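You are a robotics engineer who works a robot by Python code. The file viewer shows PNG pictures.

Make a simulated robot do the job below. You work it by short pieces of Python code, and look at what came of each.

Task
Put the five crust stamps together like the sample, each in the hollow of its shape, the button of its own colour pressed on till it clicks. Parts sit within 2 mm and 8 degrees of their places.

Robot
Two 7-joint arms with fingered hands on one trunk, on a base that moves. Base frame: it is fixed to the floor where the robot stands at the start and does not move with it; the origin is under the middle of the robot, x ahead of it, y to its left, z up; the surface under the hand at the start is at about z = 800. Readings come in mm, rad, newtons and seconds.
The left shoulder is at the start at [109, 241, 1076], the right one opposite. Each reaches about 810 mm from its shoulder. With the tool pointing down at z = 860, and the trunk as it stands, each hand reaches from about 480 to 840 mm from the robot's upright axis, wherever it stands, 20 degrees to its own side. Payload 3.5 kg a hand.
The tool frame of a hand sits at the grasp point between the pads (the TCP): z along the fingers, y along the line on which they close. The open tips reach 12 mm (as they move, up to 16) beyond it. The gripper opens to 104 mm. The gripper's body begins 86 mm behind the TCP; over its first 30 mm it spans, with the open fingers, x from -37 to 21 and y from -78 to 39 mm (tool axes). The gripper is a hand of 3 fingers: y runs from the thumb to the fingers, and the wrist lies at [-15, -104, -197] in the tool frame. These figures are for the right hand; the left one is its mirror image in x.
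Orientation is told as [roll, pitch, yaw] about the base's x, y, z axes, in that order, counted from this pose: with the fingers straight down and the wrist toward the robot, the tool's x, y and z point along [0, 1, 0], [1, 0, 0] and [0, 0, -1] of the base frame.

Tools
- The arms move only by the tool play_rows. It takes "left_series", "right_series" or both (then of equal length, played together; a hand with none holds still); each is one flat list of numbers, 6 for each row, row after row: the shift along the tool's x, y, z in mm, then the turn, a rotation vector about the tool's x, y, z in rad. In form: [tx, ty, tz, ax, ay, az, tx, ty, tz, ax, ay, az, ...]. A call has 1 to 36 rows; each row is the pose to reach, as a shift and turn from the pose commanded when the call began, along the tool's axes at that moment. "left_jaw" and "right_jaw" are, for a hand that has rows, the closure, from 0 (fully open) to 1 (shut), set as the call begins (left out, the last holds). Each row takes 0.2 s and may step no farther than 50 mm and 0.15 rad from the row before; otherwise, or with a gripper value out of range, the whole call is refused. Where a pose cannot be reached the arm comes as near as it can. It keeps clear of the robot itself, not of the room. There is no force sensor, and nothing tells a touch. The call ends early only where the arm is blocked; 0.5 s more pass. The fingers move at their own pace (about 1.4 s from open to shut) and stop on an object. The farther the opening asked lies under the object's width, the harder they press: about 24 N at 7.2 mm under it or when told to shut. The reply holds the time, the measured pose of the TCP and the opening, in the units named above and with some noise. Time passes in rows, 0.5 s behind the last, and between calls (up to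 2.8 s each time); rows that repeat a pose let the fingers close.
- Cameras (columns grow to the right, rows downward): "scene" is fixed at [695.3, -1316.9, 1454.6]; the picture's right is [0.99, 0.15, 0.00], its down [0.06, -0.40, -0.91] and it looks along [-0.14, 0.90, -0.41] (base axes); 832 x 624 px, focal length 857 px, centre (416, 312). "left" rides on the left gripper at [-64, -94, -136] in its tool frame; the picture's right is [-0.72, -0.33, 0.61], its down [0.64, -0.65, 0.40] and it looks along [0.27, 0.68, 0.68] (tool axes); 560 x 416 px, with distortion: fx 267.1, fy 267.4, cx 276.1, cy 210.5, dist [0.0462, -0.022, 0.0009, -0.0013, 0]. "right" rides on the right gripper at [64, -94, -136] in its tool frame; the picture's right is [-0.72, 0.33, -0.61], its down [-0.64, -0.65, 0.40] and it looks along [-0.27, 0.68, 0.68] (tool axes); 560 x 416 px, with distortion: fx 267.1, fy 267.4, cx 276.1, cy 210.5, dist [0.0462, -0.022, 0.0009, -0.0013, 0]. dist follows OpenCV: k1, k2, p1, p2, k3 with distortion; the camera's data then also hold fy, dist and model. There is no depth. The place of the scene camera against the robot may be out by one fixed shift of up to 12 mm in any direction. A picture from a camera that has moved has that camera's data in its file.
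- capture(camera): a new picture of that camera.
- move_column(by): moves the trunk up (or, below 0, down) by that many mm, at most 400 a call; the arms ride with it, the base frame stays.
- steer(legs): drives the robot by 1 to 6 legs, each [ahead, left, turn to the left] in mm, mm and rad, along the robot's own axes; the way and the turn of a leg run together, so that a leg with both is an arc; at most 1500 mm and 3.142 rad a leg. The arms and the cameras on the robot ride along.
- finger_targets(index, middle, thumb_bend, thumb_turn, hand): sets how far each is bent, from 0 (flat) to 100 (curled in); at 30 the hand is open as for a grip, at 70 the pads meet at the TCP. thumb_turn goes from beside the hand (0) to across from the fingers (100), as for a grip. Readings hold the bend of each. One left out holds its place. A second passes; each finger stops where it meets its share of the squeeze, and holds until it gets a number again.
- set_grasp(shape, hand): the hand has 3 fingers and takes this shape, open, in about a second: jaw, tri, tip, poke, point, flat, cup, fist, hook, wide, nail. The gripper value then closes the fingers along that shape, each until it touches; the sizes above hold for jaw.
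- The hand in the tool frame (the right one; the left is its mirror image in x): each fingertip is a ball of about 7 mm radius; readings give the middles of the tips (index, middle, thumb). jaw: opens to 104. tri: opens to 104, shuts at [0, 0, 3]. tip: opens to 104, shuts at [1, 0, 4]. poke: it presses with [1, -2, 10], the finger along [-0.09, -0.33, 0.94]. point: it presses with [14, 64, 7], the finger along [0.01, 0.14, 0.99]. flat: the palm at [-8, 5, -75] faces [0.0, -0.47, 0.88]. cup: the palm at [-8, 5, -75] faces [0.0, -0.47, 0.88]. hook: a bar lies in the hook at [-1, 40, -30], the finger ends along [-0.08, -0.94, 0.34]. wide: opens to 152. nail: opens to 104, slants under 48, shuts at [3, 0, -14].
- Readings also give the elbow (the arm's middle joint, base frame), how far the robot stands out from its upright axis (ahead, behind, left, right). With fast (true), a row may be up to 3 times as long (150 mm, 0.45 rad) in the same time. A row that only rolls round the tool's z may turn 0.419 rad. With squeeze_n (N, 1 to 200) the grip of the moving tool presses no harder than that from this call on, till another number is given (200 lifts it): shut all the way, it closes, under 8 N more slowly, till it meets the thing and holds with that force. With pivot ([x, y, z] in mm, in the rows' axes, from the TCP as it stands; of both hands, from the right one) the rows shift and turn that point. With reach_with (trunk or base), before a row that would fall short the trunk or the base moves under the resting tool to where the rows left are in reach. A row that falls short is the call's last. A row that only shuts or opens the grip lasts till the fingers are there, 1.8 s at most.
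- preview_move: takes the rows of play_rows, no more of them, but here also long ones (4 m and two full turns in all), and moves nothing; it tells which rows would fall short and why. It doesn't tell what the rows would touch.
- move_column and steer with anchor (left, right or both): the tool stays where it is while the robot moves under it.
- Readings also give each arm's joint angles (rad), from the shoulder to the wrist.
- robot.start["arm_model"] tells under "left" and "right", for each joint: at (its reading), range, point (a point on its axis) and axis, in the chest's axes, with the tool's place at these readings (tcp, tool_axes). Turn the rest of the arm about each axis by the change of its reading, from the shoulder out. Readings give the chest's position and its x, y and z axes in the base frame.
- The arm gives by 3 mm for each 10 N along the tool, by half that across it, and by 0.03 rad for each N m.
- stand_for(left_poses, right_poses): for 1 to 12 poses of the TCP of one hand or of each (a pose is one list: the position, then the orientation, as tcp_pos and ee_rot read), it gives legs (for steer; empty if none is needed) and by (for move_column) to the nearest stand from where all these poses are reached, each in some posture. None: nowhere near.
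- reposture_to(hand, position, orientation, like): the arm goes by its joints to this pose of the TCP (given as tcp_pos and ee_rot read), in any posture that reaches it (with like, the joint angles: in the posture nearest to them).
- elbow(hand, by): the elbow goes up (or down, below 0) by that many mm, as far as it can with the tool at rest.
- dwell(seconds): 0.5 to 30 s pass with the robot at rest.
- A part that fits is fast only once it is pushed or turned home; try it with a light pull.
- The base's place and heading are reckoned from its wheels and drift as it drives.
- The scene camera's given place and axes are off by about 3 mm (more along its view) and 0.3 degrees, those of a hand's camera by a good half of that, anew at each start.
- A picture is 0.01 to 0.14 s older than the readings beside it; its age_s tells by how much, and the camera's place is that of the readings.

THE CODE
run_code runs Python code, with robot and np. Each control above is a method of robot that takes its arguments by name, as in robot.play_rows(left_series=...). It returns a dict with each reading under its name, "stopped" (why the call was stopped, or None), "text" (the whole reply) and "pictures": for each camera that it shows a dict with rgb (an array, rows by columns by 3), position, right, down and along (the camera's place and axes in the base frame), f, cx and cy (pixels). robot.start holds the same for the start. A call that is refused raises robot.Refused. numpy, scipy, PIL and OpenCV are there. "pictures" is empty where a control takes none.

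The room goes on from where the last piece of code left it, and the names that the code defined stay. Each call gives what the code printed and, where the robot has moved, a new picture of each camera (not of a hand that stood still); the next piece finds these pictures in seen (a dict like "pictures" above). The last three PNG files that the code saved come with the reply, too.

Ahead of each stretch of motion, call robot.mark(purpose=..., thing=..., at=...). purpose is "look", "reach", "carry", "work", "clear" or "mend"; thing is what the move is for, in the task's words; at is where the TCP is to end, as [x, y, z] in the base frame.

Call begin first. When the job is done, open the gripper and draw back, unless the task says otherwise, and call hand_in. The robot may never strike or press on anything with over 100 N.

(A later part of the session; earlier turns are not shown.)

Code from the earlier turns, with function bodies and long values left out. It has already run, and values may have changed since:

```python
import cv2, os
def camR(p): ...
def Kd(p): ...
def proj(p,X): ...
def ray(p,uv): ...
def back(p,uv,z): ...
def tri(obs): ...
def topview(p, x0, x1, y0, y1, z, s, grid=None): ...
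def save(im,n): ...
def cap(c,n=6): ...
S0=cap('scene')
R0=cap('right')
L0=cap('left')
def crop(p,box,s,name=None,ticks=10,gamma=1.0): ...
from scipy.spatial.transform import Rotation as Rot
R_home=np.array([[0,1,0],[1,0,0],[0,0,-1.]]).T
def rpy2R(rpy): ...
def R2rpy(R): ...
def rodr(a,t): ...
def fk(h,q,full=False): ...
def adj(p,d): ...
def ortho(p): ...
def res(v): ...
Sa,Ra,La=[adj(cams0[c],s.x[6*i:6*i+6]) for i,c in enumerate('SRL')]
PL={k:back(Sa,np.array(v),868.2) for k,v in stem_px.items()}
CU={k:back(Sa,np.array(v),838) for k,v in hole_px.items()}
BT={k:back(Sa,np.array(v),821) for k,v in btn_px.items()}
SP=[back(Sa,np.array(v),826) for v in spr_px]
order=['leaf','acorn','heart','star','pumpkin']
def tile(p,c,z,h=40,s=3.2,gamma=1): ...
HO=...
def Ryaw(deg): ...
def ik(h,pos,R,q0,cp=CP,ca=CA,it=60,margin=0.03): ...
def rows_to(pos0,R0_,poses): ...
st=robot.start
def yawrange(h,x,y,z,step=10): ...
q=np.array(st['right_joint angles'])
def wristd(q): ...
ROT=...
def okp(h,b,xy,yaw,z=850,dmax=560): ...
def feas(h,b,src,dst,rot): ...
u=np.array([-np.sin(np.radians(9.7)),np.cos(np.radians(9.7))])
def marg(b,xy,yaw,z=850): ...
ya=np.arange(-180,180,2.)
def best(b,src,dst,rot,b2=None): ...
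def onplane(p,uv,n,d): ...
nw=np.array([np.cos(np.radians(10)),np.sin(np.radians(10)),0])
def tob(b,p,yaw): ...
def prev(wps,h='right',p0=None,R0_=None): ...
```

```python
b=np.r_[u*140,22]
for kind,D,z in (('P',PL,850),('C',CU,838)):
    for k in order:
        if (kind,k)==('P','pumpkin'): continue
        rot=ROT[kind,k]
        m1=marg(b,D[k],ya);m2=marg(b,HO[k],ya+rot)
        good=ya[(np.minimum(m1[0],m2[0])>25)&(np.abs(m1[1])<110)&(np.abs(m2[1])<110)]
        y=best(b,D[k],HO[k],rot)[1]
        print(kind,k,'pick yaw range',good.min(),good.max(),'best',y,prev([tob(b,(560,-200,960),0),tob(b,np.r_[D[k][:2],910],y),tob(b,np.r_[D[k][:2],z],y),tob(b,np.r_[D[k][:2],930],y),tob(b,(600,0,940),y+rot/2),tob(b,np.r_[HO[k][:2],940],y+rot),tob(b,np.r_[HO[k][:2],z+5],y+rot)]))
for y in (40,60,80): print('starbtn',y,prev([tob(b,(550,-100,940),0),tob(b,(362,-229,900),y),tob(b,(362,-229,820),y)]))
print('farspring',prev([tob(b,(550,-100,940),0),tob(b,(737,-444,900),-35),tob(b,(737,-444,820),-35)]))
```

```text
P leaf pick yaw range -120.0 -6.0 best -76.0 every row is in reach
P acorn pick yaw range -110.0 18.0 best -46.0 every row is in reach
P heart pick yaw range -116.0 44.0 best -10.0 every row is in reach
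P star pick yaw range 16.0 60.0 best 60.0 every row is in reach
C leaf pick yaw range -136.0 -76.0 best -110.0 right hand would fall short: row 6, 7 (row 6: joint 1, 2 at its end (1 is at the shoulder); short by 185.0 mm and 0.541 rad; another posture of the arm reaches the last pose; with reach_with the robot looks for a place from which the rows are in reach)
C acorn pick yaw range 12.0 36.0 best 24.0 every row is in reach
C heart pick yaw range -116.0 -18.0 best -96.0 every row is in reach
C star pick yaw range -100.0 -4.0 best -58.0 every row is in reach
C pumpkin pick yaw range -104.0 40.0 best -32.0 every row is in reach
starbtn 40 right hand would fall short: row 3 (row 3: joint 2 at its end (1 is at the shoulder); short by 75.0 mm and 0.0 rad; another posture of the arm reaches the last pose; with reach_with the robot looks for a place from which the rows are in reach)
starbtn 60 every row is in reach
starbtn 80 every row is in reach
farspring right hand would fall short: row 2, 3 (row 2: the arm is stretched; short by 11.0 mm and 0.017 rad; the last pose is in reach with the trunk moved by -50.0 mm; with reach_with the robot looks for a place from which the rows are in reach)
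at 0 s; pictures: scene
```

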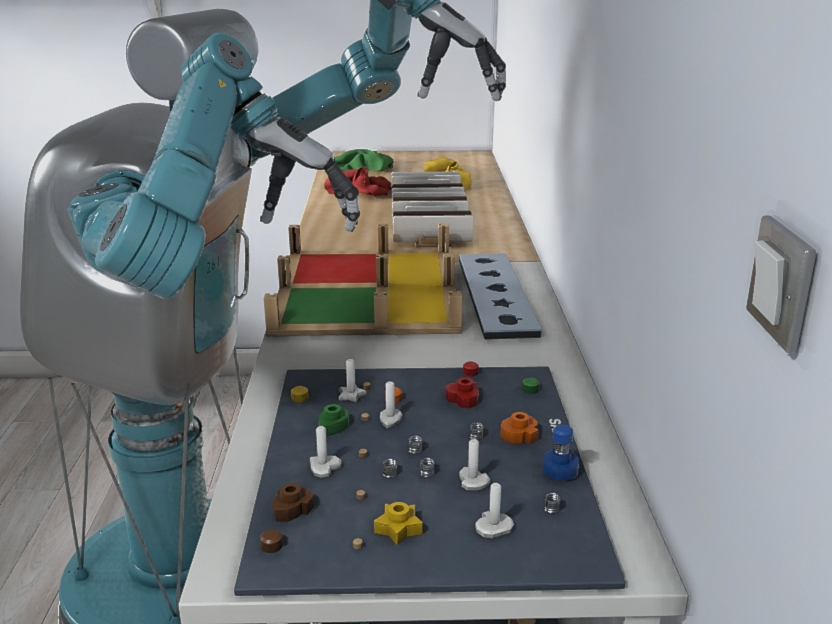

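```python
import pickle
from scipy.ndimage import gaussian_filter1d
CMD={'p':np.array([391.0,-230.8,1093.3]),'R':Ryaw(0)}
LAST={'r':st}
def yaw_of(R): return np.degrees(R2rpy(R)[2])
def plan(wps,v=210,acc=450,blend=25,wmax=0.65,p0=None,R0_=None,vend=None):
    """wps: list of (pos,R or yaw). Rounded polyline, trapezoid speed; returns poses at 0.2 s."""
    P=[CMD['p'] if p0 is None else p0]+[np.array(w[0],float) for w in wps]
    Rs=[CMD['R'] if R0_ is None else R0_]+[Ryaw(w[1]) if np.isscalar(w[1]) else w[1] for w in wps]
    E=np.array([R2rpy(R) for R in Rs]);E[:,2]=np.unwrap(E[:,2])
    k=v/wmax
    Q=np.c_[np.array(P),E*k]
    seg=np.maximum(np.linalg.norm(np.diff(Q[:,:3],axis=0),axis=1),np.linalg.norm(np.diff(Q[:,3:],axis=0),axis=1))
    seg=np.maximum(seg,1e-6);S=np.r_[0,np.cumsum(seg)];L=S[-1]
    n=max(int(L*2),20);s=np.linspace(0,L,n+1)
    D=np.stack([np.interp(s,S,Q[:,i]) for i in range(6)],1)
    if blend and len(wps)>1:
        m=min(int(blend/(L/n)),n);pad=np.vstack([2*D[0]-D[m:0:-1],D,2*D[-1]-D[-2:-m-2:-1]])
        w=np.hanning(2*m+1);w/=w.sum();D=np.stack([np.convolve(pad[:,i],w,'valid') for i in range(6)],1)
    ta=min(v/acc,np.sqrt(L/acc));vp=acc*ta;T=L/vp+ta
    N=max(1,int(np.ceil(T/0.2-1e-6)));t=np.arange(1,N+1)*T/N
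    sv=np.where(t<ta,0.5*acc*t**2,np.where(t>T-ta,L-0.5*acc*(T-t)**2,vp*(t-ta/2)))
    O=np.stack([np.interp(sv,s,D[:,i]) for i in range(6)],1);O[-1]=Q[-1]
    return [(o[:3],rpy2R(o[3:]/k)) for o in O]
def play(poses,jaw=None,sq=None,check=True,**kw):
    rows=rows_to(CMD['p'],CMD['R'],poses)
    if check:
        t=robot.preview_move(right_series=rows)['text']
        if not t.startswith('every row'): raise RuntimeError(t)
    a=dict(right_series=rows,**kw)
    if jaw is not None:a['right_jaw']=float(jaw)
    if sq is not None:a['squeeze_n']=sq
    r=robot.play_rows(**a);LAST['r']=r
    CMD['p'],CMD['R']=np.array(poses[-1][0],float),poses[-1][1]
    show(r);return r
def show(r):
    print('t',r.get('clock'),'stopped',r['stopped'],'tcp',r['right_tcp_pos'],'err',(np.array(r['right_tcp_pos'])-CMD['p']).round(1),'rot err deg',np.degrees(Rot.from_matrix(rpy2R(r['right_ee_rot'])@CMD['R'].T).as_rotvec()).round(2),'gap',r['right_finger_gap'],'tips',r['right_fingertips'],'q',r['right_joint angles'])
def J(gap): return 1-gap/104
robot.mark(purpose='reach',thing='pumpkin plunger',at=[669,-490,850])
r=play(plan([((545,-370,985),15)]),jaw=J(40))
print(r['text']); print({k:v for k,v in r['pictures']['right'].items() if k!='rgb'})
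```

```text
t 2.1 stopped None tcp [543.8, -371.4, 986.6] err [-1.2 -1.4  1.6] rot err deg [ 0.18 -0.01 -0.16] gap 39.2 tips [[5.8, 27.3, 4.6], [-10.9, 26.5, 4.7], [0.5, -28.1, 2.6]] q [1.646, 1.297, -1.007, 1.854, 1.457, -1.34, 0.284]
clock: 2.1
left_tcp_pos: [560.5, 80.7, 1210.8]
left_ee_rot: [0.001, 0.0, -0.001]
left_finger_gap: 103.6
left_shape: jaw
left_bend: [30.0, 30.0, 30.0, 97.0]
left_fingertips: [[-6.0, 57.5, 2.9], [11.3, 59.3, 3.7], [0.1, -59.0, 1.4]]
left_joint angles: [2.234, 0.209, -0.965, 1.267, 1.152, -2.009, 0.894]
left_elbow: [372.9, 278.9, 1213.2]
right_tcp_pos: [543.8, -371.4, 986.6]
right_ee_rot: [0.003, -0.001, 0.259]
right_finger_gap: 39.2
right_shape: jaw
right_bend: [55.0, 55.0, 54.0, 100.0]
right_fingertips: [[5.8, 27.3, 4.6], [-10.9, 26.5, 4.7], [0.5, -28.1, 2.6]]
right_joint angles: [1.646, 1.297, -1.007, 1.854, 1.457, -1.34, 0.284]
right_elbow: [213.1, -522.3, 1074.9]
right joints allow a turn about the tool's z of: [2.967, -1.745]
trunk travel left (down, up): [-175.0, 579.0]
robot x, y, heading: [-0.2, 1.6, 0.002]
stands out: [638.0, 240.0, 357.0, 593.0]
chest position: [89.7, 0.7, 1082.5]
chest axes: [[0.9689, 0.0, -0.2473], [0.0, 1.0, 0.0], [0.2473, 0.0, 0.9689]]
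Traceback (most recent call last):
  File "code13", line 42, in <module>
    print(r['text']); print({k:v for k,v in r['pictures']['right'].items() if k!='rgb'})
                                            ~~~~~~~~~~~~~^^^^^^^^^
KeyError: 'right'
at 2 s; pictures: scene, right
```

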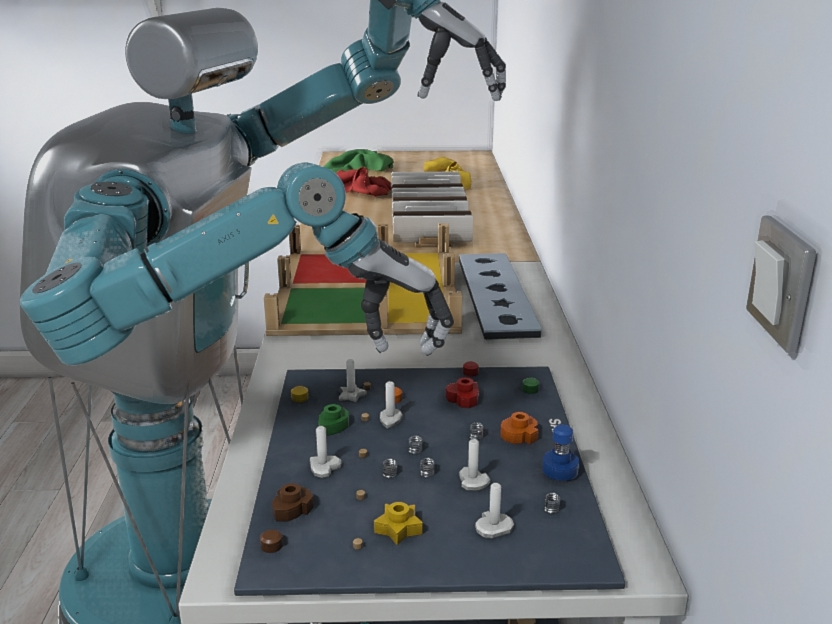

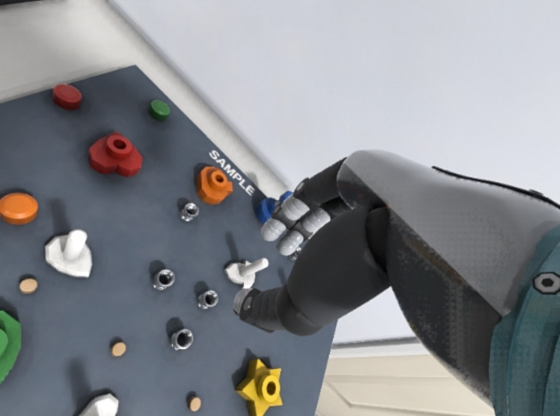

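```python
V={'R0':R0,'L0':L0,'S0':S0}
def snap(name,scene=True,n=6):
    r=robot.capture(camera='right')
    p=ortho(cap('right',n));p.pop('all');p['cmd']=(CMD['p'].copy(),CMD['R'].copy());p['read']={k:v for k,v in LAST['r'].items() if k!='pictures'};p['stand']=STAND[0];V['R'+name]=p
    Rt=CMD['R'];off=Rt.T@(p['position']-CMD['p']);Rc=Rt.T@camR(p).T
    print('cam in cmd frame',off.round(1),'rot',np.degrees(Rot.from_matrix(Rc@RC0.T).as_rotvec()).round(2))
    if scene:
        s=ortho(cap('scene',3));s.pop('all');s['stand']=STAND[0];V['S'+name]=s
    return p
STAND=[0]
RC0=R_home.T@camR(R0).T
r=robot.capture(camera='right');print(r['text'],r.keys())
print({k:v for k,v in seen['right'].items() if k!='rgb'})
p=snap('1');print({k:v for k,v in p.items() if k not in('rgb','read')})
crop(p,(0,50,340,416),3.5,'a.png',ticks=20);
crop(V['S1'],(330,230,480,370),8,'b.png');
```

```text
taken dict_keys(['stopped', 'text', 'taken', 'pictures'])
{'position': array([ 436. , -335.2, 1122.7]), 'right': array([ 0.4977, -0.6157,  0.6108]), 'down': array([-0.468 , -0.7836, -0.4086]), 'along': array([ 0.7303, -0.0824, -0.6781]), 'f': 267.1, 'cx': 276.1, 'cy': 210.5, 'fy': 267.4, 'dist': array([ 0.0462, -0.022 ,  0.0009, -0.0013,  0.    ]), 'model': 'radial', 'age_s': 0.018}
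cam in cmd frame [  61.8  -96.3 -137.7] rot [-0.25  0.15  0.24]
{'position': array([ 436. , -335.2, 1122.7]), 'right': array([ 0.49771731, -0.61575297,  0.6108402 ]), 'down': array([-0.46793877, -0.78361352, -0.40863572]), 'along': array([ 0.7302813 , -0.08245074, -0.67815271]), 'f': 267.1, 'cx': 276.1, 'cy': 210.5, 'fy': 267.4, 'dist': array([ 0.0462, -0.022 ,  0.0009, -0.0013,  0.    ]), 'model': 'radial', 'age_s': 0.018, 'cmd': (array([ 545., -370.,  985.]), array([[-0.25881905,  0.96592583,  0.        ],
       [ 0.96592583,  0.25881905,  0.        ],
       [ 0.        ,  0.        , -1.        ]])), 'stand': 0}
at 2 s; pictures: a.png, b.png
```

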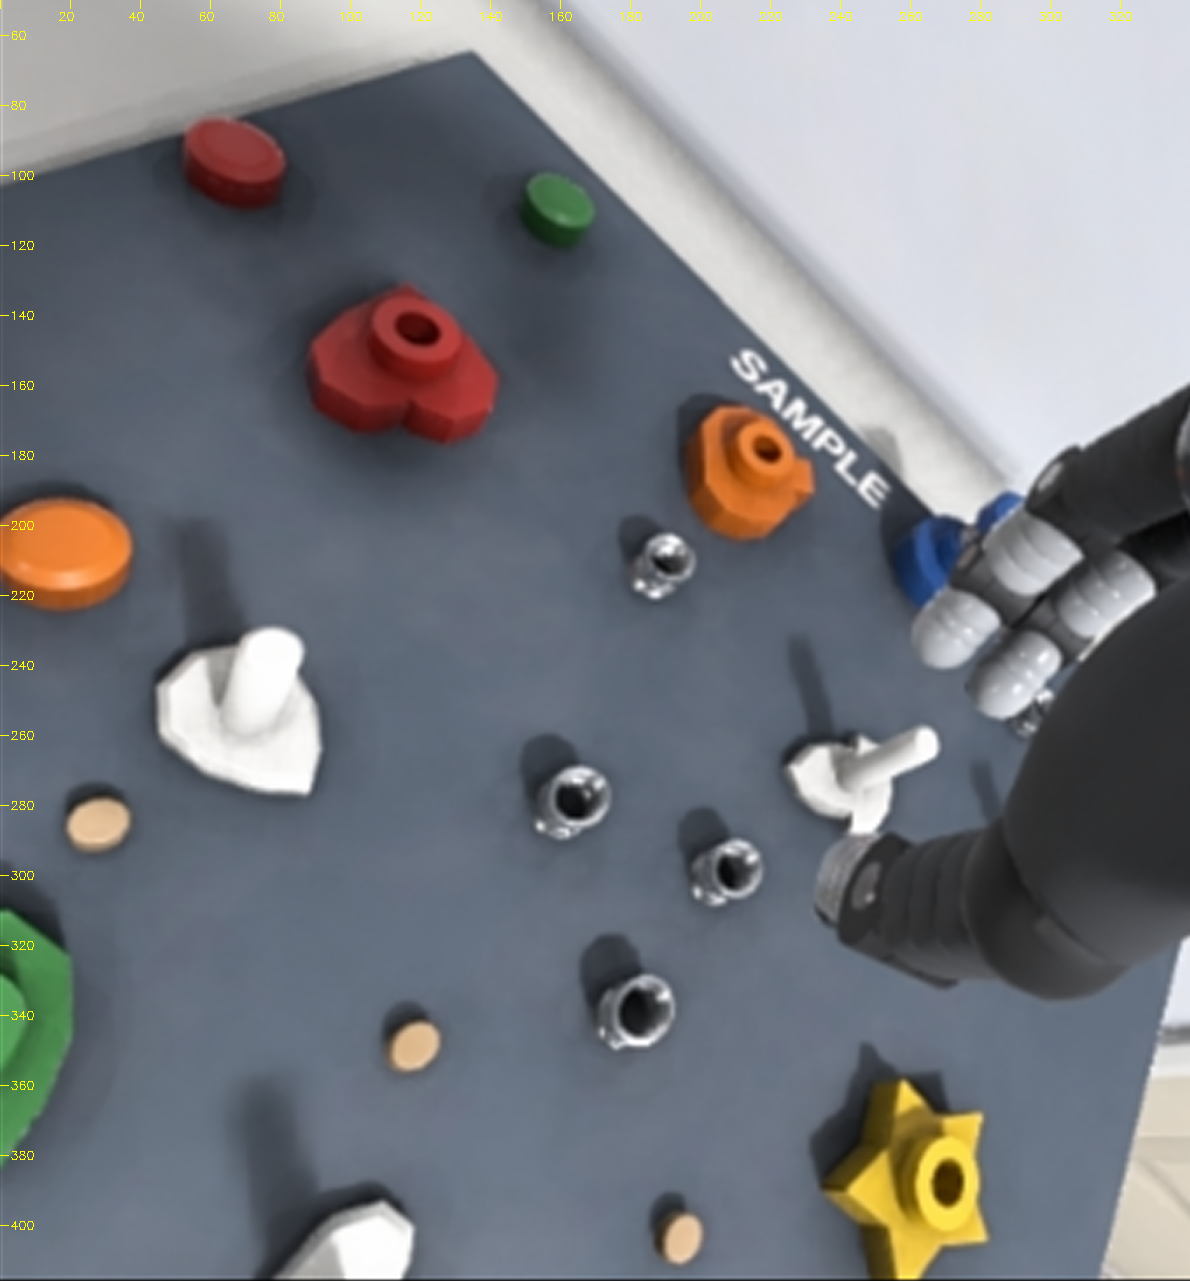

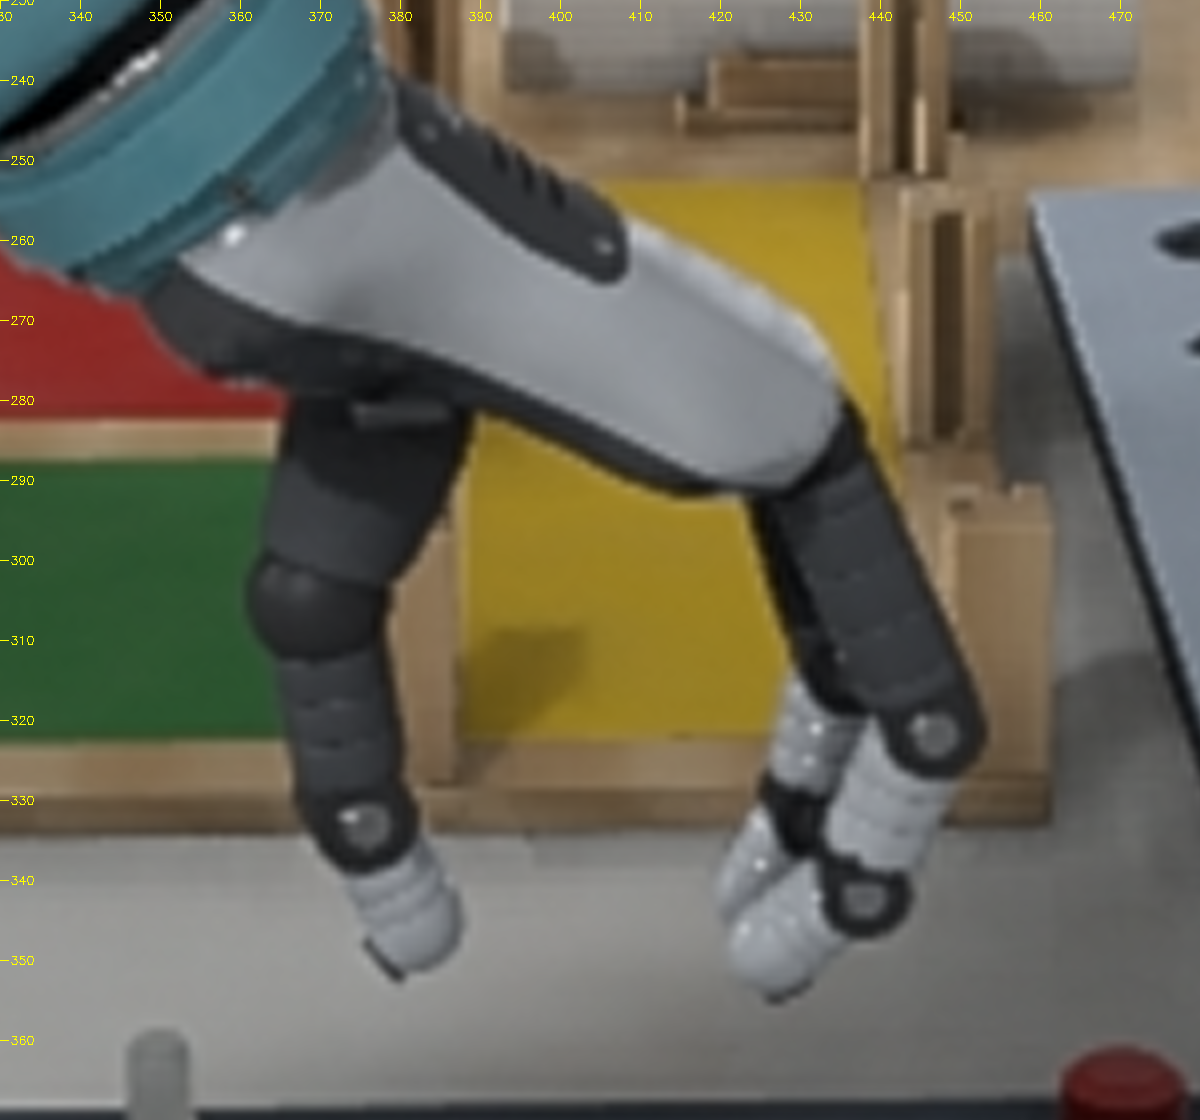

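```python
def rtile(p,c,z,ang=0,h=36,s=8,gamma=1,grid=10):
    # shape frame: u to the right, v up (v along heading ang)
    n=int(2*h*s);g=(np.arange(n)-n/2)/s;U,Vv=np.meshgrid(g,-g)
    a=np.radians(ang);X=c[0]+Vv*np.cos(a)+U*np.sin(a);Y=c[1]+Vv*np.sin(a)-U*np.cos(a)
    uv=proj(p,np.stack([X,Y,np.full_like(X,z)],-1)).astype(np.float32)
    im=cv2.remap(np.asarray(p['rgb'],np.float32),uv[...,0],uv[...,1],cv2.INTER_CUBIC)
    im=(255*(np.clip(im,0,255)/255)**gamma).astype(np.uint8)
    if grid:
        for i in np.arange(-(h//grid)*grid,h,grid):
            for j in np.arange(-(h//grid)*grid,h,grid): cv2.circle(im,(int(n/2+i*s),int(n/2+j*s)),2 if i==j==0 else 1,(255,0,255) if i==j==0 else (0,255,255),-1)
    return im
R1=V['R1']
mount=lambda p:p
t1=[rtile(R1,PL['leaf'],810,12.2-ROT['P','leaf'],s=6),rtile(R1,PL['acorn'],810,12.2-ROT['P','acorn'],s=6),rtile(Ra,PL['star'],810,12.2,s=6)]
t2=[rtile(R1,CU[k],826,12.2-ROT['C',k],s=6,gamma=.7) for k in ('heart','star','pumpkin')]
t3=[rtile(La,HO[k],812.5,12.2,s=6,gamma=.7) for k in ('leaf','star','pumpkin')]
save(np.vstack([np.hstack(t) for t in (t1,t2,t3)]),'a.png')
crop(R1,(35,215,105,285),14,'b.png',gamma=3);
crop(R1,(145,255,225,355),11,'c.png');
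```

```text
at 2 s; pictures: a.png, b.png, c.png
```

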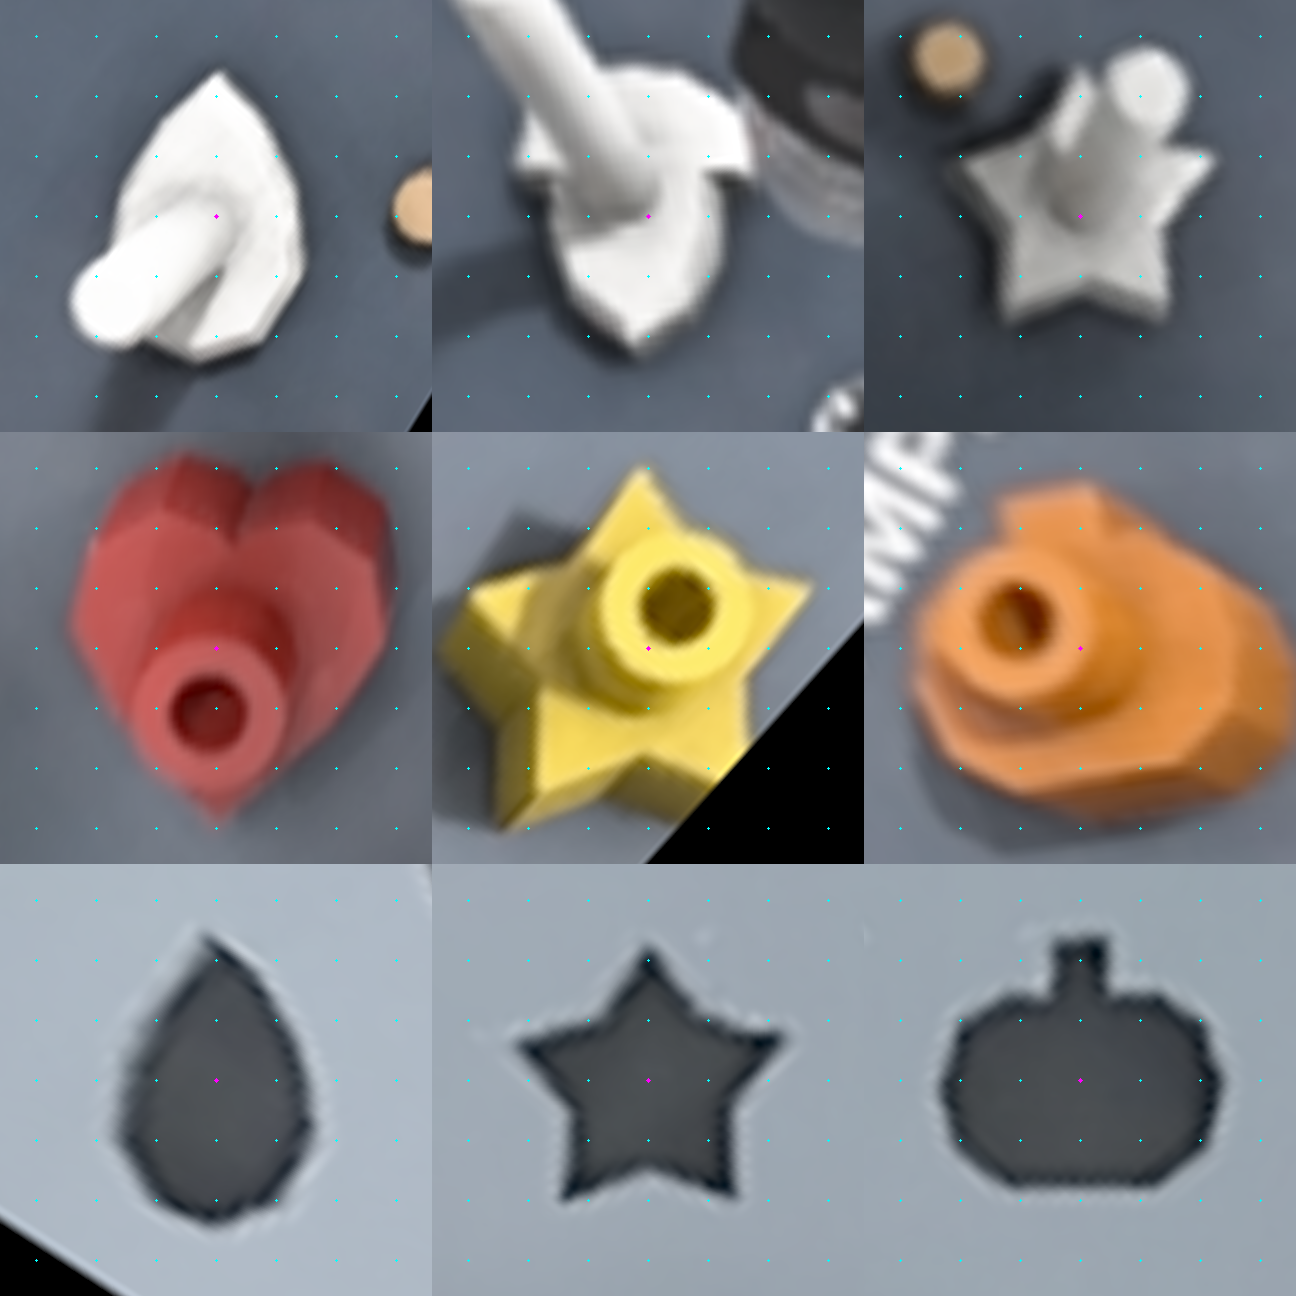

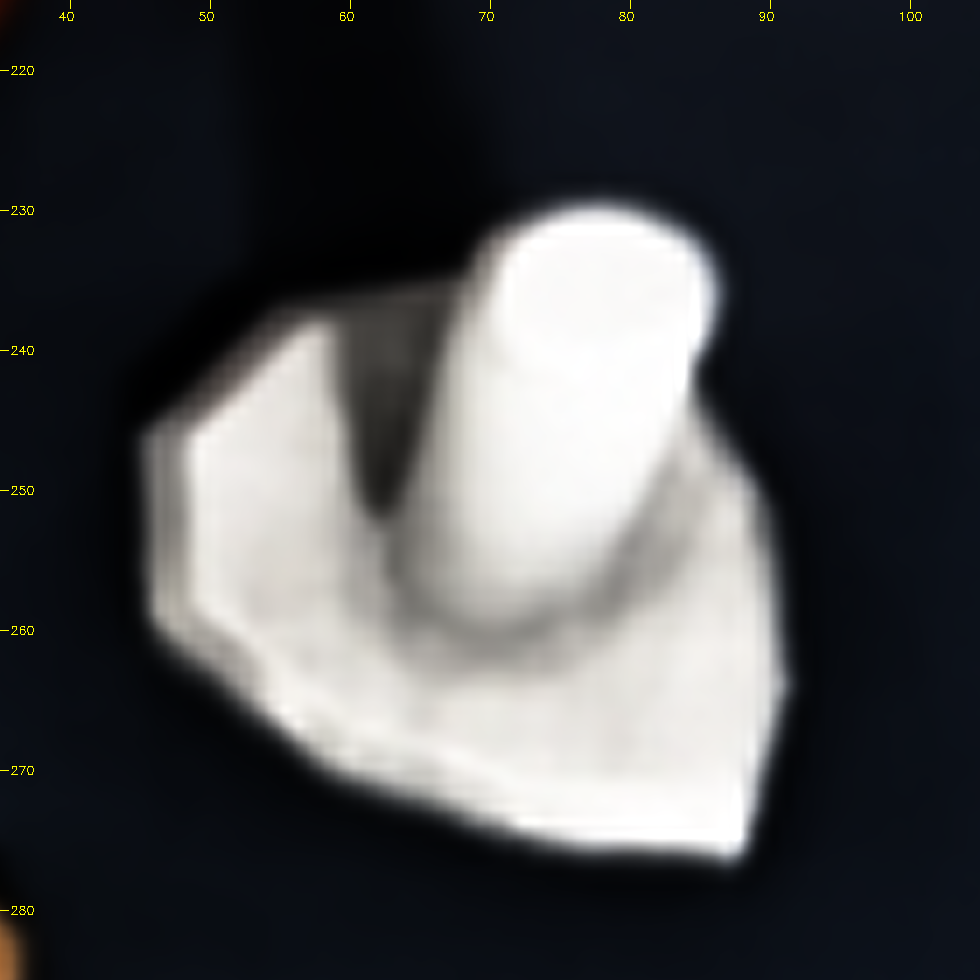

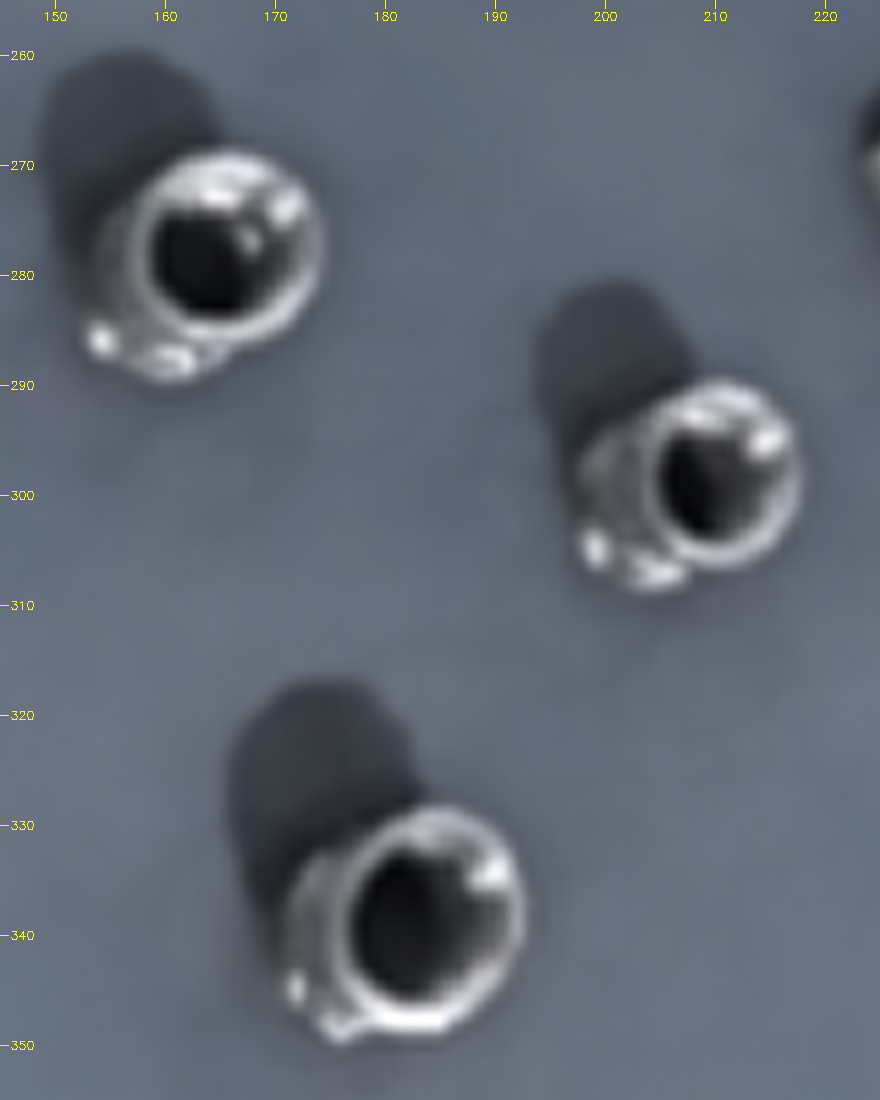

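```python
src=r'''
from scipy.ndimage import map_coordinates
PAR={};PRI={};SIG={}
def setp(n,v,s): PAR[n]=float(v);PRI[n]=float(v);SIG[n]=s
HALF={'leaf':[(0,24.3),(8,15),(13.5,4),(15.7,-8),(10.3,-20),(0,-24)],
'pumpkin':[(0,23.5),(4.3,23.5),(4.3,12.5),(13,14),(21,8.5),(23.5,-1),(20.5,-11),(12,-17.5),(0,-17.3)],
'acorn':[(0,23.5),(6,23),(15,18),(19.5,7),(13,7),(13.5,-3),(10,-14),(0,-23)],
'heart':[(0,13.5),(7.5,20.5),(17,16),(22,6.5),(19,-3),(10,-14),(0,-24)]}
def init_shapes():
    for k,h in HALF.items():
        for i,(a,b) in enumerate(h):
            if 0<i<len(h)-1: setp(f'{k}.u{i}',a,1.5)
            setp(f'{k}.v{i}',b,1.5)
    setp('star.R',23.5,2);setp('star.r',13.5,2)
def shp(k): return [n for n in PAR if n.startswith(k+'.')]
def poly(k,P):
    if k=='star':
        a=np.arange(10)*np.pi/5;r=np.where(np.arange(10)%2,P['star.r'],P['star.R']);return np.c_[r*np.cos(a),r*np.sin(a)]
    n=len(HALF[k]);h=[(P[f'{k}.v{i}'],P.get(f'{k}.u{i}',0.)) for i in range(n)]
    return np.array(h+[(a,-b) for a,b in h[-2:0:-1]])   # x = up, y = left, counter-clockwise
def offs(p,d):
    e=np.roll(p,-1,0)-p;e/=np.linalg.norm(e,axis=1,keepdims=True);n=np.c_[e[:,1],-e[:,0]];m=np.roll(n,1,0)
    return p+d*(n+m)/(1+(n*m).sum(1))[:,None]
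_a=np.arange(36)*np.pi/18;CIRC=np.c_[np.cos(_a),np.sin(_a)]
def lz(p,z): return np.c_[p,np.full(len(p),z)]
def earclip(p):
    idx=list(range(len(p)));T=[]
    cr=lambda a,b,c:(b[0]-a[0])*(c[1]-a[1])-(b[1]-a[1])*(c[0]-a[0])
    while len(idx)>3:
        for i in range(len(idx)):
            a,b,c=idx[i-1],idx[i],idx[(i+1)%len(idx)]
            if cr(p[a],p[b],p[c])<=1e-9: continue
            if any(min(cr(p[a],p[b],p[j]),cr(p[b],p[c],p[j]),cr(p[c],p[a],p[j]))>1e-9 for j in idx if j not in(a,b,c)): continue
            T.append((a,b,c));idx.pop(i);break
        else: break
    T.append(tuple(idx[:3]));return T
def solids(kind,k,P):
    if kind=='P':
        p=offs(poly(k,P),-P['p.c'])
        return [[lz(offs(p,-P['p.cb']),0),lz(p,P['p.z1']),lz(p,P['p.z2']),lz(offs(p,-P['p.ct']),P['p.h'])],[lz(CIRC*P['p.r'],P['p.h']),lz(CIRC*P['p.r'],P['p.H']-P['p.cz']),lz(CIRC*(P['p.r']-P['p.cs']),P['p.H'])]]
    if kind=='C':
        p=offs(poly(k,P),P['c.w'])
        return [[lz(p,0),lz(p,P['c.hb'])],[lz(CIRC*P['c.r'],P['c.hb']),lz(CIRC*P['c.r'],P['c.H'])],[lz(CIRC*P['c.ri'],P['c.H'])]]
    if kind=='S': return [[lz(CIRC*P['s.r'],0),lz(CIRC*P['s.r'],P['s.H'])]]
    if kind=='B': return [[lz(CIRC*P['b.r'],0),lz(CIRC*P['b.r'],P['b.H']-P['b.cz']),lz(CIRC*(P['b.r']-P['b.c']),P['b.H'])]]
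    if kind=='G': return [[lz(CIRC*P['g.r'],0),lz(CIRC*P['g.r'],P['g.H'])]]
    if kind=='H': return [[lz(poly(k,P),0)]]
    if kind=='T': return [[lz(np.array([[1,1],[-1,1],[-1,-1],[1,-1.]])*[P['t.w'],P['t.l']],0)]]
    if kind=='M': return [[lz(np.array([[1,1],[-1,1],[-1,-1],[1,-1.]])*[P['m.w'],P['m.l']],z) for z in (-P['m.h'],0)]]
def shape_pars(kind,k):
    return {'P':lambda:shp(k)+shp('p'),'C':lambda:shp(k)+shp('c'),'S':lambda:shp('s'),'B':lambda:shp('b'),'G':lambda:shp('g'),'H':lambda:shp(k),'T':lambda:shp('t'),'M':lambda:shp('m')}[kind]()
TOPO={}
def topo(kind,k):
    if (kind,k) in TOPO: return TOPO[kind,k]
    T=[];E=[];o=0
    for S in solids(kind,k,PAR):
        n=len(S[0]);L=len(S)
        if L==1: E+=[(o+j,o+(j+1)%n,-1,-1) for j in range(n)];o+=n;continue
        q={}
        for l in range(L-1):
            for j in range(n):
                a,b=o+l*n+j,o+l*n+(j+1)%n;q[l,j]=len(T);T+=[(a,b,b+n),(a,b+n,a+n)]
        bot=len(T);T+=[(o+c,o+b,o+a) for a,b,c in earclip(S[0][:,:2])]
        top=len(T);T+=[tuple(o+(L-1)*n+i for i in t) for t in earclip(S[-1][:,:2])]
        for l in range(L):
            for j in range(n):
                E.append((o+l*n+j,o+l*n+(j+1)%n,bot if l==0 else q[l-1,j],top if l==L-1 else q[l,j]))
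                if l<L-1:E.append((o+l*n+j,o+(l+1)*n+j,q[l,(j-1)%n],q[l,j]))
        o+=n*L
    TOPO[kind,k]=(np.array(T,int).reshape(-1,3),np.array(E,int));return TOPO[kind,k]
def Rz(d): c,s=np.cos(np.radians(d)),np.sin(np.radians(d));return np.array([[c,-s,0],[s,c,0],[0,0,1.]])
def rv(P,n): return Rot.from_rotvec(np.radians([P[n+'rx'],P[n+'ry'],P[n+'rz']])).as_matrix()
def tv(P,n): return np.array([P[n+'x'],P[n+'y'],P[n+'z']])
six=lambda n:[n+a for a in ('x','y','z','rx','ry','rz')]
def set6(n,st,sr,v=(0,0,0,0,0,0)):
    st=np.broadcast_to(st,3);sr=np.broadcast_to(sr,3)
    for a,b,c in zip(six(n),v,list(st)+list(sr)): setp(a,b,c)
MP=np.array([64,-94,-136.]);_U,_,_V=np.linalg.svd(np.array([[-0.7206,0.327,-0.6113],[-0.6395,-0.6539,0.4042],[-0.2676,0.6822,0.6804]]).T);MR=_U@_V
def tool_pose(vn,P):
    p=V['R'+vn[1:]];Rt=camR(p).T@MR.T;t=p['position']-Rt@MP;n='v'+vn[1:]+':'
    Rt=rv(P,n)@Rt;t=t+tv(P,n);s='st%d:'%p.get('stand',0);Rs=rv(P,s);c=np.array([600,-100,820.])
    return Rs@(t-c)+c+tv(P,s),Rs@Rt
def tool_pars(vn): return six('v'+vn[1:]+':')+six('st%d:'%V['R'+vn[1:]].get('stand',0))
def camera(vn,P):
    p=V[vn];q={k:p[k] for k in ('f','cx','cy','fy','dist','rgb') if k in p}
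    if vn[0]=='R':
        t,Rt=tool_pose(vn,P);q['position']=t+Rt@(MP+tv(P,'mt:'));M=Rt@rv(P,'mt:')@MR
    else:
        n='sc:' if vn[0]=='S' else 'lc'+vn[1:]+':';p=V['S0'] if vn[0]=='S' else p
        q['position']=p['position']+tv(P,n);M=rv(P,n)@camR(p).T
    q['right'],q['down'],q['along']=M.T;return q
def cam_pars(vn): return tool_pars(vn)+six('mt:') if vn[0]=='R' else six('sc:' if vn[0]=='S' else 'lc'+vn[1:]+':')
OBJ={}   # name -> (kind,k,mode)
FLIP=R_home.T
def pose(o,vn,P):
    kind,k,mode=OBJ[o];n=o+':'
    if mode=='mat': return np.array([P[n+'x'],P[n+'y'],P['zmat']]),Rz(P.get(n+'a',0))
    if mode=='tray':
        R=Rz(P['tray:a']);d=0 if kind=='T' else P['tray:pitch']*(2-order.index(k))
        return np.array([P['tray:x'],P['tray:y'],P['ztray']])+R@np.array([0 if kind=='T' else P[n+'x'],d,0]),R
    R=Rot.from_rotvec(np.radians([P[n+'rx'],P[n+'ry'],0])).as_matrix()@Rz(P[n+'rz'])
    if mode=='free': return tv(P,n),R
    t,Rt=tool_pose(vn,P);return t+Rt@FLIP@tv(P,n),Rt@FLIP@R   # held: x ahead, y left, z up of the hand
def pose_pars(o,vn):
    kind,k,mode=OBJ[o];n=o+':'
    if mode=='mat': return [n+'x',n+'y','zmat']+([n+'a'] if n+'a' in PAR else [])
    if mode=='tray': return ['tray:x','tray:y','tray:a','tray:pitch','ztray']+([] if kind=='T' else [n+'x'])
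    return six(n)+(tool_pars(vn) if mode=='held' else [])
def verts(o,vn,P):
    kind,k,_=OBJ[o];t,R=pose(o,vn,P);return np.vstack([l for S in solids(kind,k,P) for l in S])@R.T+t
def hit(C,X,Tr,eps=0.4):
    if len(Tr)==0 or len(X)==0: return np.zeros(len(X),bool)
    D=C-X;L=np.linalg.norm(D,axis=1);D=D/L[:,None]
    e1=Tr[:,1]-Tr[:,0];e2=Tr[:,2]-Tr[:,0];h=np.cross(D[:,None],e2[None]);a=(h*e1).sum(-1);a[np.abs(a)<1e-9]=1e-9
    s=X[:,None]-Tr[None,:,0];u_=(s*h).sum(-1)/a;q=np.cross(s,e1[None]);v=(q*D[:,None]).sum(-1)/a;t=(q*e2).sum(-1)/a
    return ((u_>=0)&(v>=0)&(u_+v<=1)&(t>eps)&(t<L[:,None])).any(1)
def hand_spheres(vn,P):
    p=V.get('R'+vn[1:])
    if p is None: return np.zeros((0,4))
    tips=np.array(p['read']['right_fingertips']);out=[]
    def chain(c):
        for a,b in zip(c[:-1],c[1:]): out.extend(np.array(a)*(1-s)+np.array(b)*s for s in np.linspace(0,1,8))
    for f,xk in zip(tips[:2],(11,-13)):
        w=np.clip((f[1]-27)/32,-0.6,1)
        chain([(*f,7.6),(f[0]+(xk-f[0])*0.2,f[1]+13-9*w,f[2]-10-6*w,8),(f[0]+(xk-f[0])*0.5,f[1]+25-17*w,f[2]-37-3*w,9),(xk,25,-88,12)])
    f=tips[2];chain([(*f,7.8),(f[0]-1,f[1]-8,f[2]-16,9),(-4,0.55*f[1]-26,-52,13),(-6,-38,-85,19)])
    chain([(0,10,-98,25),(-8,-60,-135,32),(-15,-104,-197,45)])
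    out=np.array(out);t,Rt=tool_pose(vn,P);out[:,:3]=out[:,:3]@Rt.T+t;return out
def hand_hit(C,X,S,m=1.5):
    if len(S)==0 or len(X)==0: return np.zeros(len(X),bool)
    D=C-X;L=np.linalg.norm(D,axis=1);D=D/L[:,None];w=S[None,:,:3]-X[:,None];t=np.clip((w*D[:,None]).sum(-1),-12,L[:,None]-30)
    return (np.linalg.norm(w-t[...,None]*D[:,None],axis=-1)<S[:,3]+m).any(1)
SCENE={}  # view -> objects in it
def samples(vn,o,P,step=1.6,crease=50):
    kind,k,_=OBJ[o];T,E=topo(kind,k);X=verts(o,vn,P);cam=camera(vn,P);C=cam['position'];uv=proj(cam,X);H,W=cam['rgb'].shape[:2]
    if kind not in 'MT' and not ((uv[:,0]>2)&(uv[:,0]<W-3)&(uv[:,1]>2)&(uv[:,1]<H-3)).any(): return None
    if len(T):
        N=np.cross(X[T[:,1]]-X[T[:,0]],X[T[:,2]]-X[T[:,0]]);N/=np.linalg.norm(N,axis=1,keepdims=True)+1e-12;fc=(N*(C-X[T[:,0]])).sum(1)>0
    I=[];tt=[]
    for a,b,f,g in E:
        if f>=0:
            if not(fc[f]!=fc[g] or (fc[f] and N[f]@N[g]<np.cos(np.radians(crease)))): continue
            if kind=='M' and min(a,b)<4: continue
        l=np.linalg.norm(X[a]-X[b])*cam['f']/np.linalg.norm(X[a]-C) if kind in 'MT' else np.linalg.norm(uv[a]-uv[b])
        if l>2000: continue
        n=max(1,int(round(l/(step*(5 if kind in 'MT' else 1)))))
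        for s in (np.arange(n)+0.5)/n: I.append((a,b));tt.append((s,min(1,l/n/step)))
    if not I: return None
    I=np.array(I);tt=np.array(tt);t=tt[:,:1];Y=X[I[:,0]]*(1-t)+X[I[:,1]]*t
    u0=proj(cam,Y);d=X[I[:,1]]-X[I[:,0]];d/=np.linalg.norm(d,axis=1,keepdims=True);tg=proj(cam,Y+0.1*d)-u0;tg/=np.linalg.norm(tg,axis=1,keepdims=True)+1e-12
    ok=(u0[:,0]>4)&(u0[:,0]<W-5)&(u0[:,1]>4)&(u0[:,1]<H-5)
    ok[ok]&=~hand_hit(C,Y[ok],hand_spheres(vn,P))
    if kind!='M': ok[ok]&=~hit(C,Y[ok],X[T])
    for o2 in SCENE[vn]:
        if o2==o or OBJ[o2][0] in 'HTM' or not ok.any(): continue
        t2=pose(o2,vn,P)[0]+[0,0,20];D=Y[ok]-C;D/=np.linalg.norm(D,axis=1,keepdims=True)
        if np.linalg.norm(np.cross(t2-C,D),axis=1).min()>50: continue
        X2=verts(o2,vn,P);ok[ok]&=~hit(C,Y[ok],X2[topo(*OBJ[o2][:2])[0]],0.2)
    if ok.sum()<3: return None
    return dict(vn=vn,o=o,I=I[ok],t=t[ok],w0=tt[ok,1],u0=u0[ok],n=np.c_[-tg[ok,1],tg[ok,0]])
def smooth(vn):
    if 'sm' not in V[vn]: V[vn]['sm']=cv2.GaussianBlur(np.asarray(V[vn]['rgb'],np.float32),(0,0),0.55)
    return V[vn]['sm']
def match(b,w=3.0):
    im=smooth(b['vn']);s=np.arange(-w-0.5,w+0.51,0.25);pr=0;tg=np.c_[b['n'][:,1],-b['n'][:,0]]
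    for e in (-0.6,0.6):
        q=(b['u0'][:,None]+b['n'][:,None]*s[None,:,None]+e*tg[:,None]).astype(np.float32)
        pr=pr+np.stack([map_coordinates(im[...,c],[q[...,1],q[...,0]],order=1,mode='nearest') for c in range(3)],-1)/2
    g=np.linalg.norm(pr[:,4:]-pr[:,:-4],axis=-1)/np.sqrt(3);s=s[2:-2]
    pk=np.zeros_like(g,bool);pk[:,1:-1]=(g[:,1:-1]>=g[:,:-2])&(g[:,1:-1]>g[:,2:])
    sc=np.where(pk,g*np.exp(-0.5*(s/(0.6*w))**2),0);i=np.clip(sc.argmax(1),2,len(s)-3);r=np.arange(len(g));g0=g[r,i]
    den=g[r,i-2]-2*g0+g[r,i+2];d=s[i]+np.clip(0.25*(g[r,i-2]-g[r,i+2])/np.where(den<-1e-6,den,-1e9),-0.4,0.4)
    b['u']=b['u0']+b['n']*d[:,None];b['d']=d;b['w']=np.sqrt(b['w0'])*np.clip((g0-3)/15,0,1)*(sc.max(1)>0)*(0.5 if OBJ[b['o']][0]=='S' else 1);return b
def bres(b,P):
    X=verts(b['o'],b['vn'],P);Y=X[b['I'][:,0]]*(1-b['t'])+X[b['I'][:,1]]*b['t']
    return ((proj(camera(b['vn'],P),Y)-b['u'])*b['n']).sum(1)
def bpars(b): return list(dict.fromkeys(shape_pars(*OBJ[b['o']][:2])+pose_pars(b['o'],b['vn'])+cam_pars(b['vn'])))
def blocks(pairs,w):
    B=[samples(v,o,PAR) for v,o in pairs];return [match(b,w) for b in B if b]
COV={}
def solve(B,free,sig=0.8,c=0.5,it=3,extra=None):
    names=sorted({n for b in B for n in bpars(b) if free(n) and SIG[n]>0});ix={n:i for i,n in enumerate(names)};L=[]
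    for b in B:
        r=bres(b,PAR);ns=[n for n in bpars(b) if n in ix];Jb=np.zeros((len(r),len(ns)))
        for j,n in enumerate(ns):
            v=PAR[n];PAR[n]=v+0.01;Jb[:,j]=(bres(b,PAR)-r)/0.01;PAR[n]=v
        L.append((r,Jb,np.array([ix[n] for n in ns],int),b))
    x=np.zeros(len(names));s=np.array([SIG[n] for n in names]);d0=np.array([PAR[n]-PRI[n] for n in names])
    for _ in range(it*3):
        A=np.diag(1/s**2);g=d0/s**2
        for r,Jb,i,b in L:
            e=r+Jb@x[i];w=b['w']**2/sig**2/(1+(e/c)**2) if _ else b['w']**2/sig**2/(1+(e/(3*c))**2)
            A[np.ix_(i,i)]+=Jb.T@(Jb*w[:,None]);g[i]+=Jb.T@(w*r);b['e']=e
        x=-np.linalg.solve(A,g)
    Cv=np.linalg.inv(A)
    for n,v,sd in zip(names,x,np.sqrt(np.diag(Cv))): PAR[n]+=v;COV[n]=sd
    e=np.concatenate([b['e'][b['w']>0.3] for b in B]);return np.median(np.abs(e))*1.48
def fit(pairs,free,ws=(3,2,1.5)):
    for w in ws: B=blocks(pairs,w);r=solve(B,free,c=max(0.4,w/4))
    return round(r,2),B
def overlay(vn,box,s,objs=None,gamma=0.8,name=None,dots=True):
    im=crop(V[vn],box,s,gamma=gamma,ticks=20)
    for o in (objs or SCENE[vn]):
        b=samples(vn,o,PAR)
        if b:
            for q in b['u0']: cv2.circle(im,tuple(int(round(z*4)) for z in (q-box[:2])*s),5,(255,0,255) if OBJ[o][2]=='held' else (0,255,0),-1,cv2.LINE_AA,2)
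    if name: save(im,name)
    return im
def pp(*pre): print({n:round(PAR[n],2) for n in PAR if any(n.startswith(a) for a in pre)})
'''
open('vis.py','w').write(src);exec(src)
init_shapes()
for n,v,s_ in [('p.c',0.4,.5),('p.cb',1.2,.5),('p.z1',1.8,.5),('p.z2',4,1),('p.ct',1.5,.7),('p.h',6,1),('p.r',6,.5),('p.H',61,2),('p.cz',1.5,.7),('p.cs',1.5,.7),('c.w',3.3,1),('c.hb',18.5,2),('c.r',12,1),('c.H',31,2),('c.ri',6.5,.5),('s.r',8.7,1),('s.H',18,2),('b.r',13,1),('b.H',15,2),('b.cz',1.5,.5),('b.c',2,.7),('g.r',6,1),('g.H',9,2),('t.w',50,2),('t.l',193,3),('m.w',210,5),('m.l',255,10),('m.h',6,1),('zmat',807,10),('ztray',812.5,10),('tray:x',627.85,20),('tray:y',232.3,20),('tray:a',12.2,5),('tray:pitch',75,1)]: setp(n,v,s_)
set6('mt:',1.5,0.15);set6('sc:',7,0.3,np.r_[Sa['position']-S0['position'],np.degrees([-.0032,-.0026,-.0055])]);set6('lc0:',2,0.25,[0.68,1.3,0.04,0.27,-0.06,0.01]);set6('st0:',0,0)
for n in six('sc:')+six('lc0:'):PRI[n]=0
def addobj(o,kind,k,xy,a=None):
    OBJ[o]=(kind,k,'mat');setp(o+':x',xy[0],10);setp(o+':y',xy[1],10)
    if a is not None:setp(o+':a',a,15)
for k in order:
    addobj('P'+k,'P',k,PL[k],12.2-ROT['P',k]);addobj('C'+k,'C',k,CU[k],12.2-ROT['C',k]);addobj('B'+k,'B',k,BT[k])
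    OBJ['H'+k]=('H',k,'tray');setp('H'+k+':x',0,1)
for i,sp in enumerate(SP): addobj('S%d'%i,'S',None,sp)
for i in range(5): addobj('G%d'%i,'G',None,np.array([455.1,-185.8])+i/4*np.array([63.4,-362.1]))
OBJ['T']=('T',None,'tray')
mc=back(Sa,np.array([(286.8,369.5),(548.3,366.5),(624.8,584),(234.8,589.5)]),807);print(mc.round(1))
addobj('M','M',None,mc.mean(0),10.1);setp('m.w',np.linalg.norm(mc[0]-mc[1])/2,5);setp('m.l',np.linalg.norm(mc[1]-mc[2])/2,5)
NOW=[o for o in OBJ]
R0['read']=st;R0['stand']=0
def reg(name,st_=0.4,sr=0.04):
    set6('v'+name+':',st_,sr)
    for c in 'RS':
        if c+name in V: SCENE[c+name]=list(NOW)
reg('0');reg('1');SCENE['L0']=['Hleaf','Hstar','Hpumpkin','Bleaf','Bheart']
for n,v in zip(six('mt:'),[-1.7,-0.9,0,-0.19,-0.17,-0.06]):PAR[n]=v
overlay('R1',(0,50,340,416),3.5,name='a.png');overlay('R0',(0,0,350,416),3.2,name='b.png');overlay('S0',(230,240,630,600),3.3,name='c.png');
```

```text
[[ 317.  -143.8  807. ]
 [ 730.4  -70.3  807. ]
 [ 816.2 -563.5  807. ]
 [ 402.9 -634.5  807. ]]
at 2 s; pictures: a.png, b.png, c.png
```

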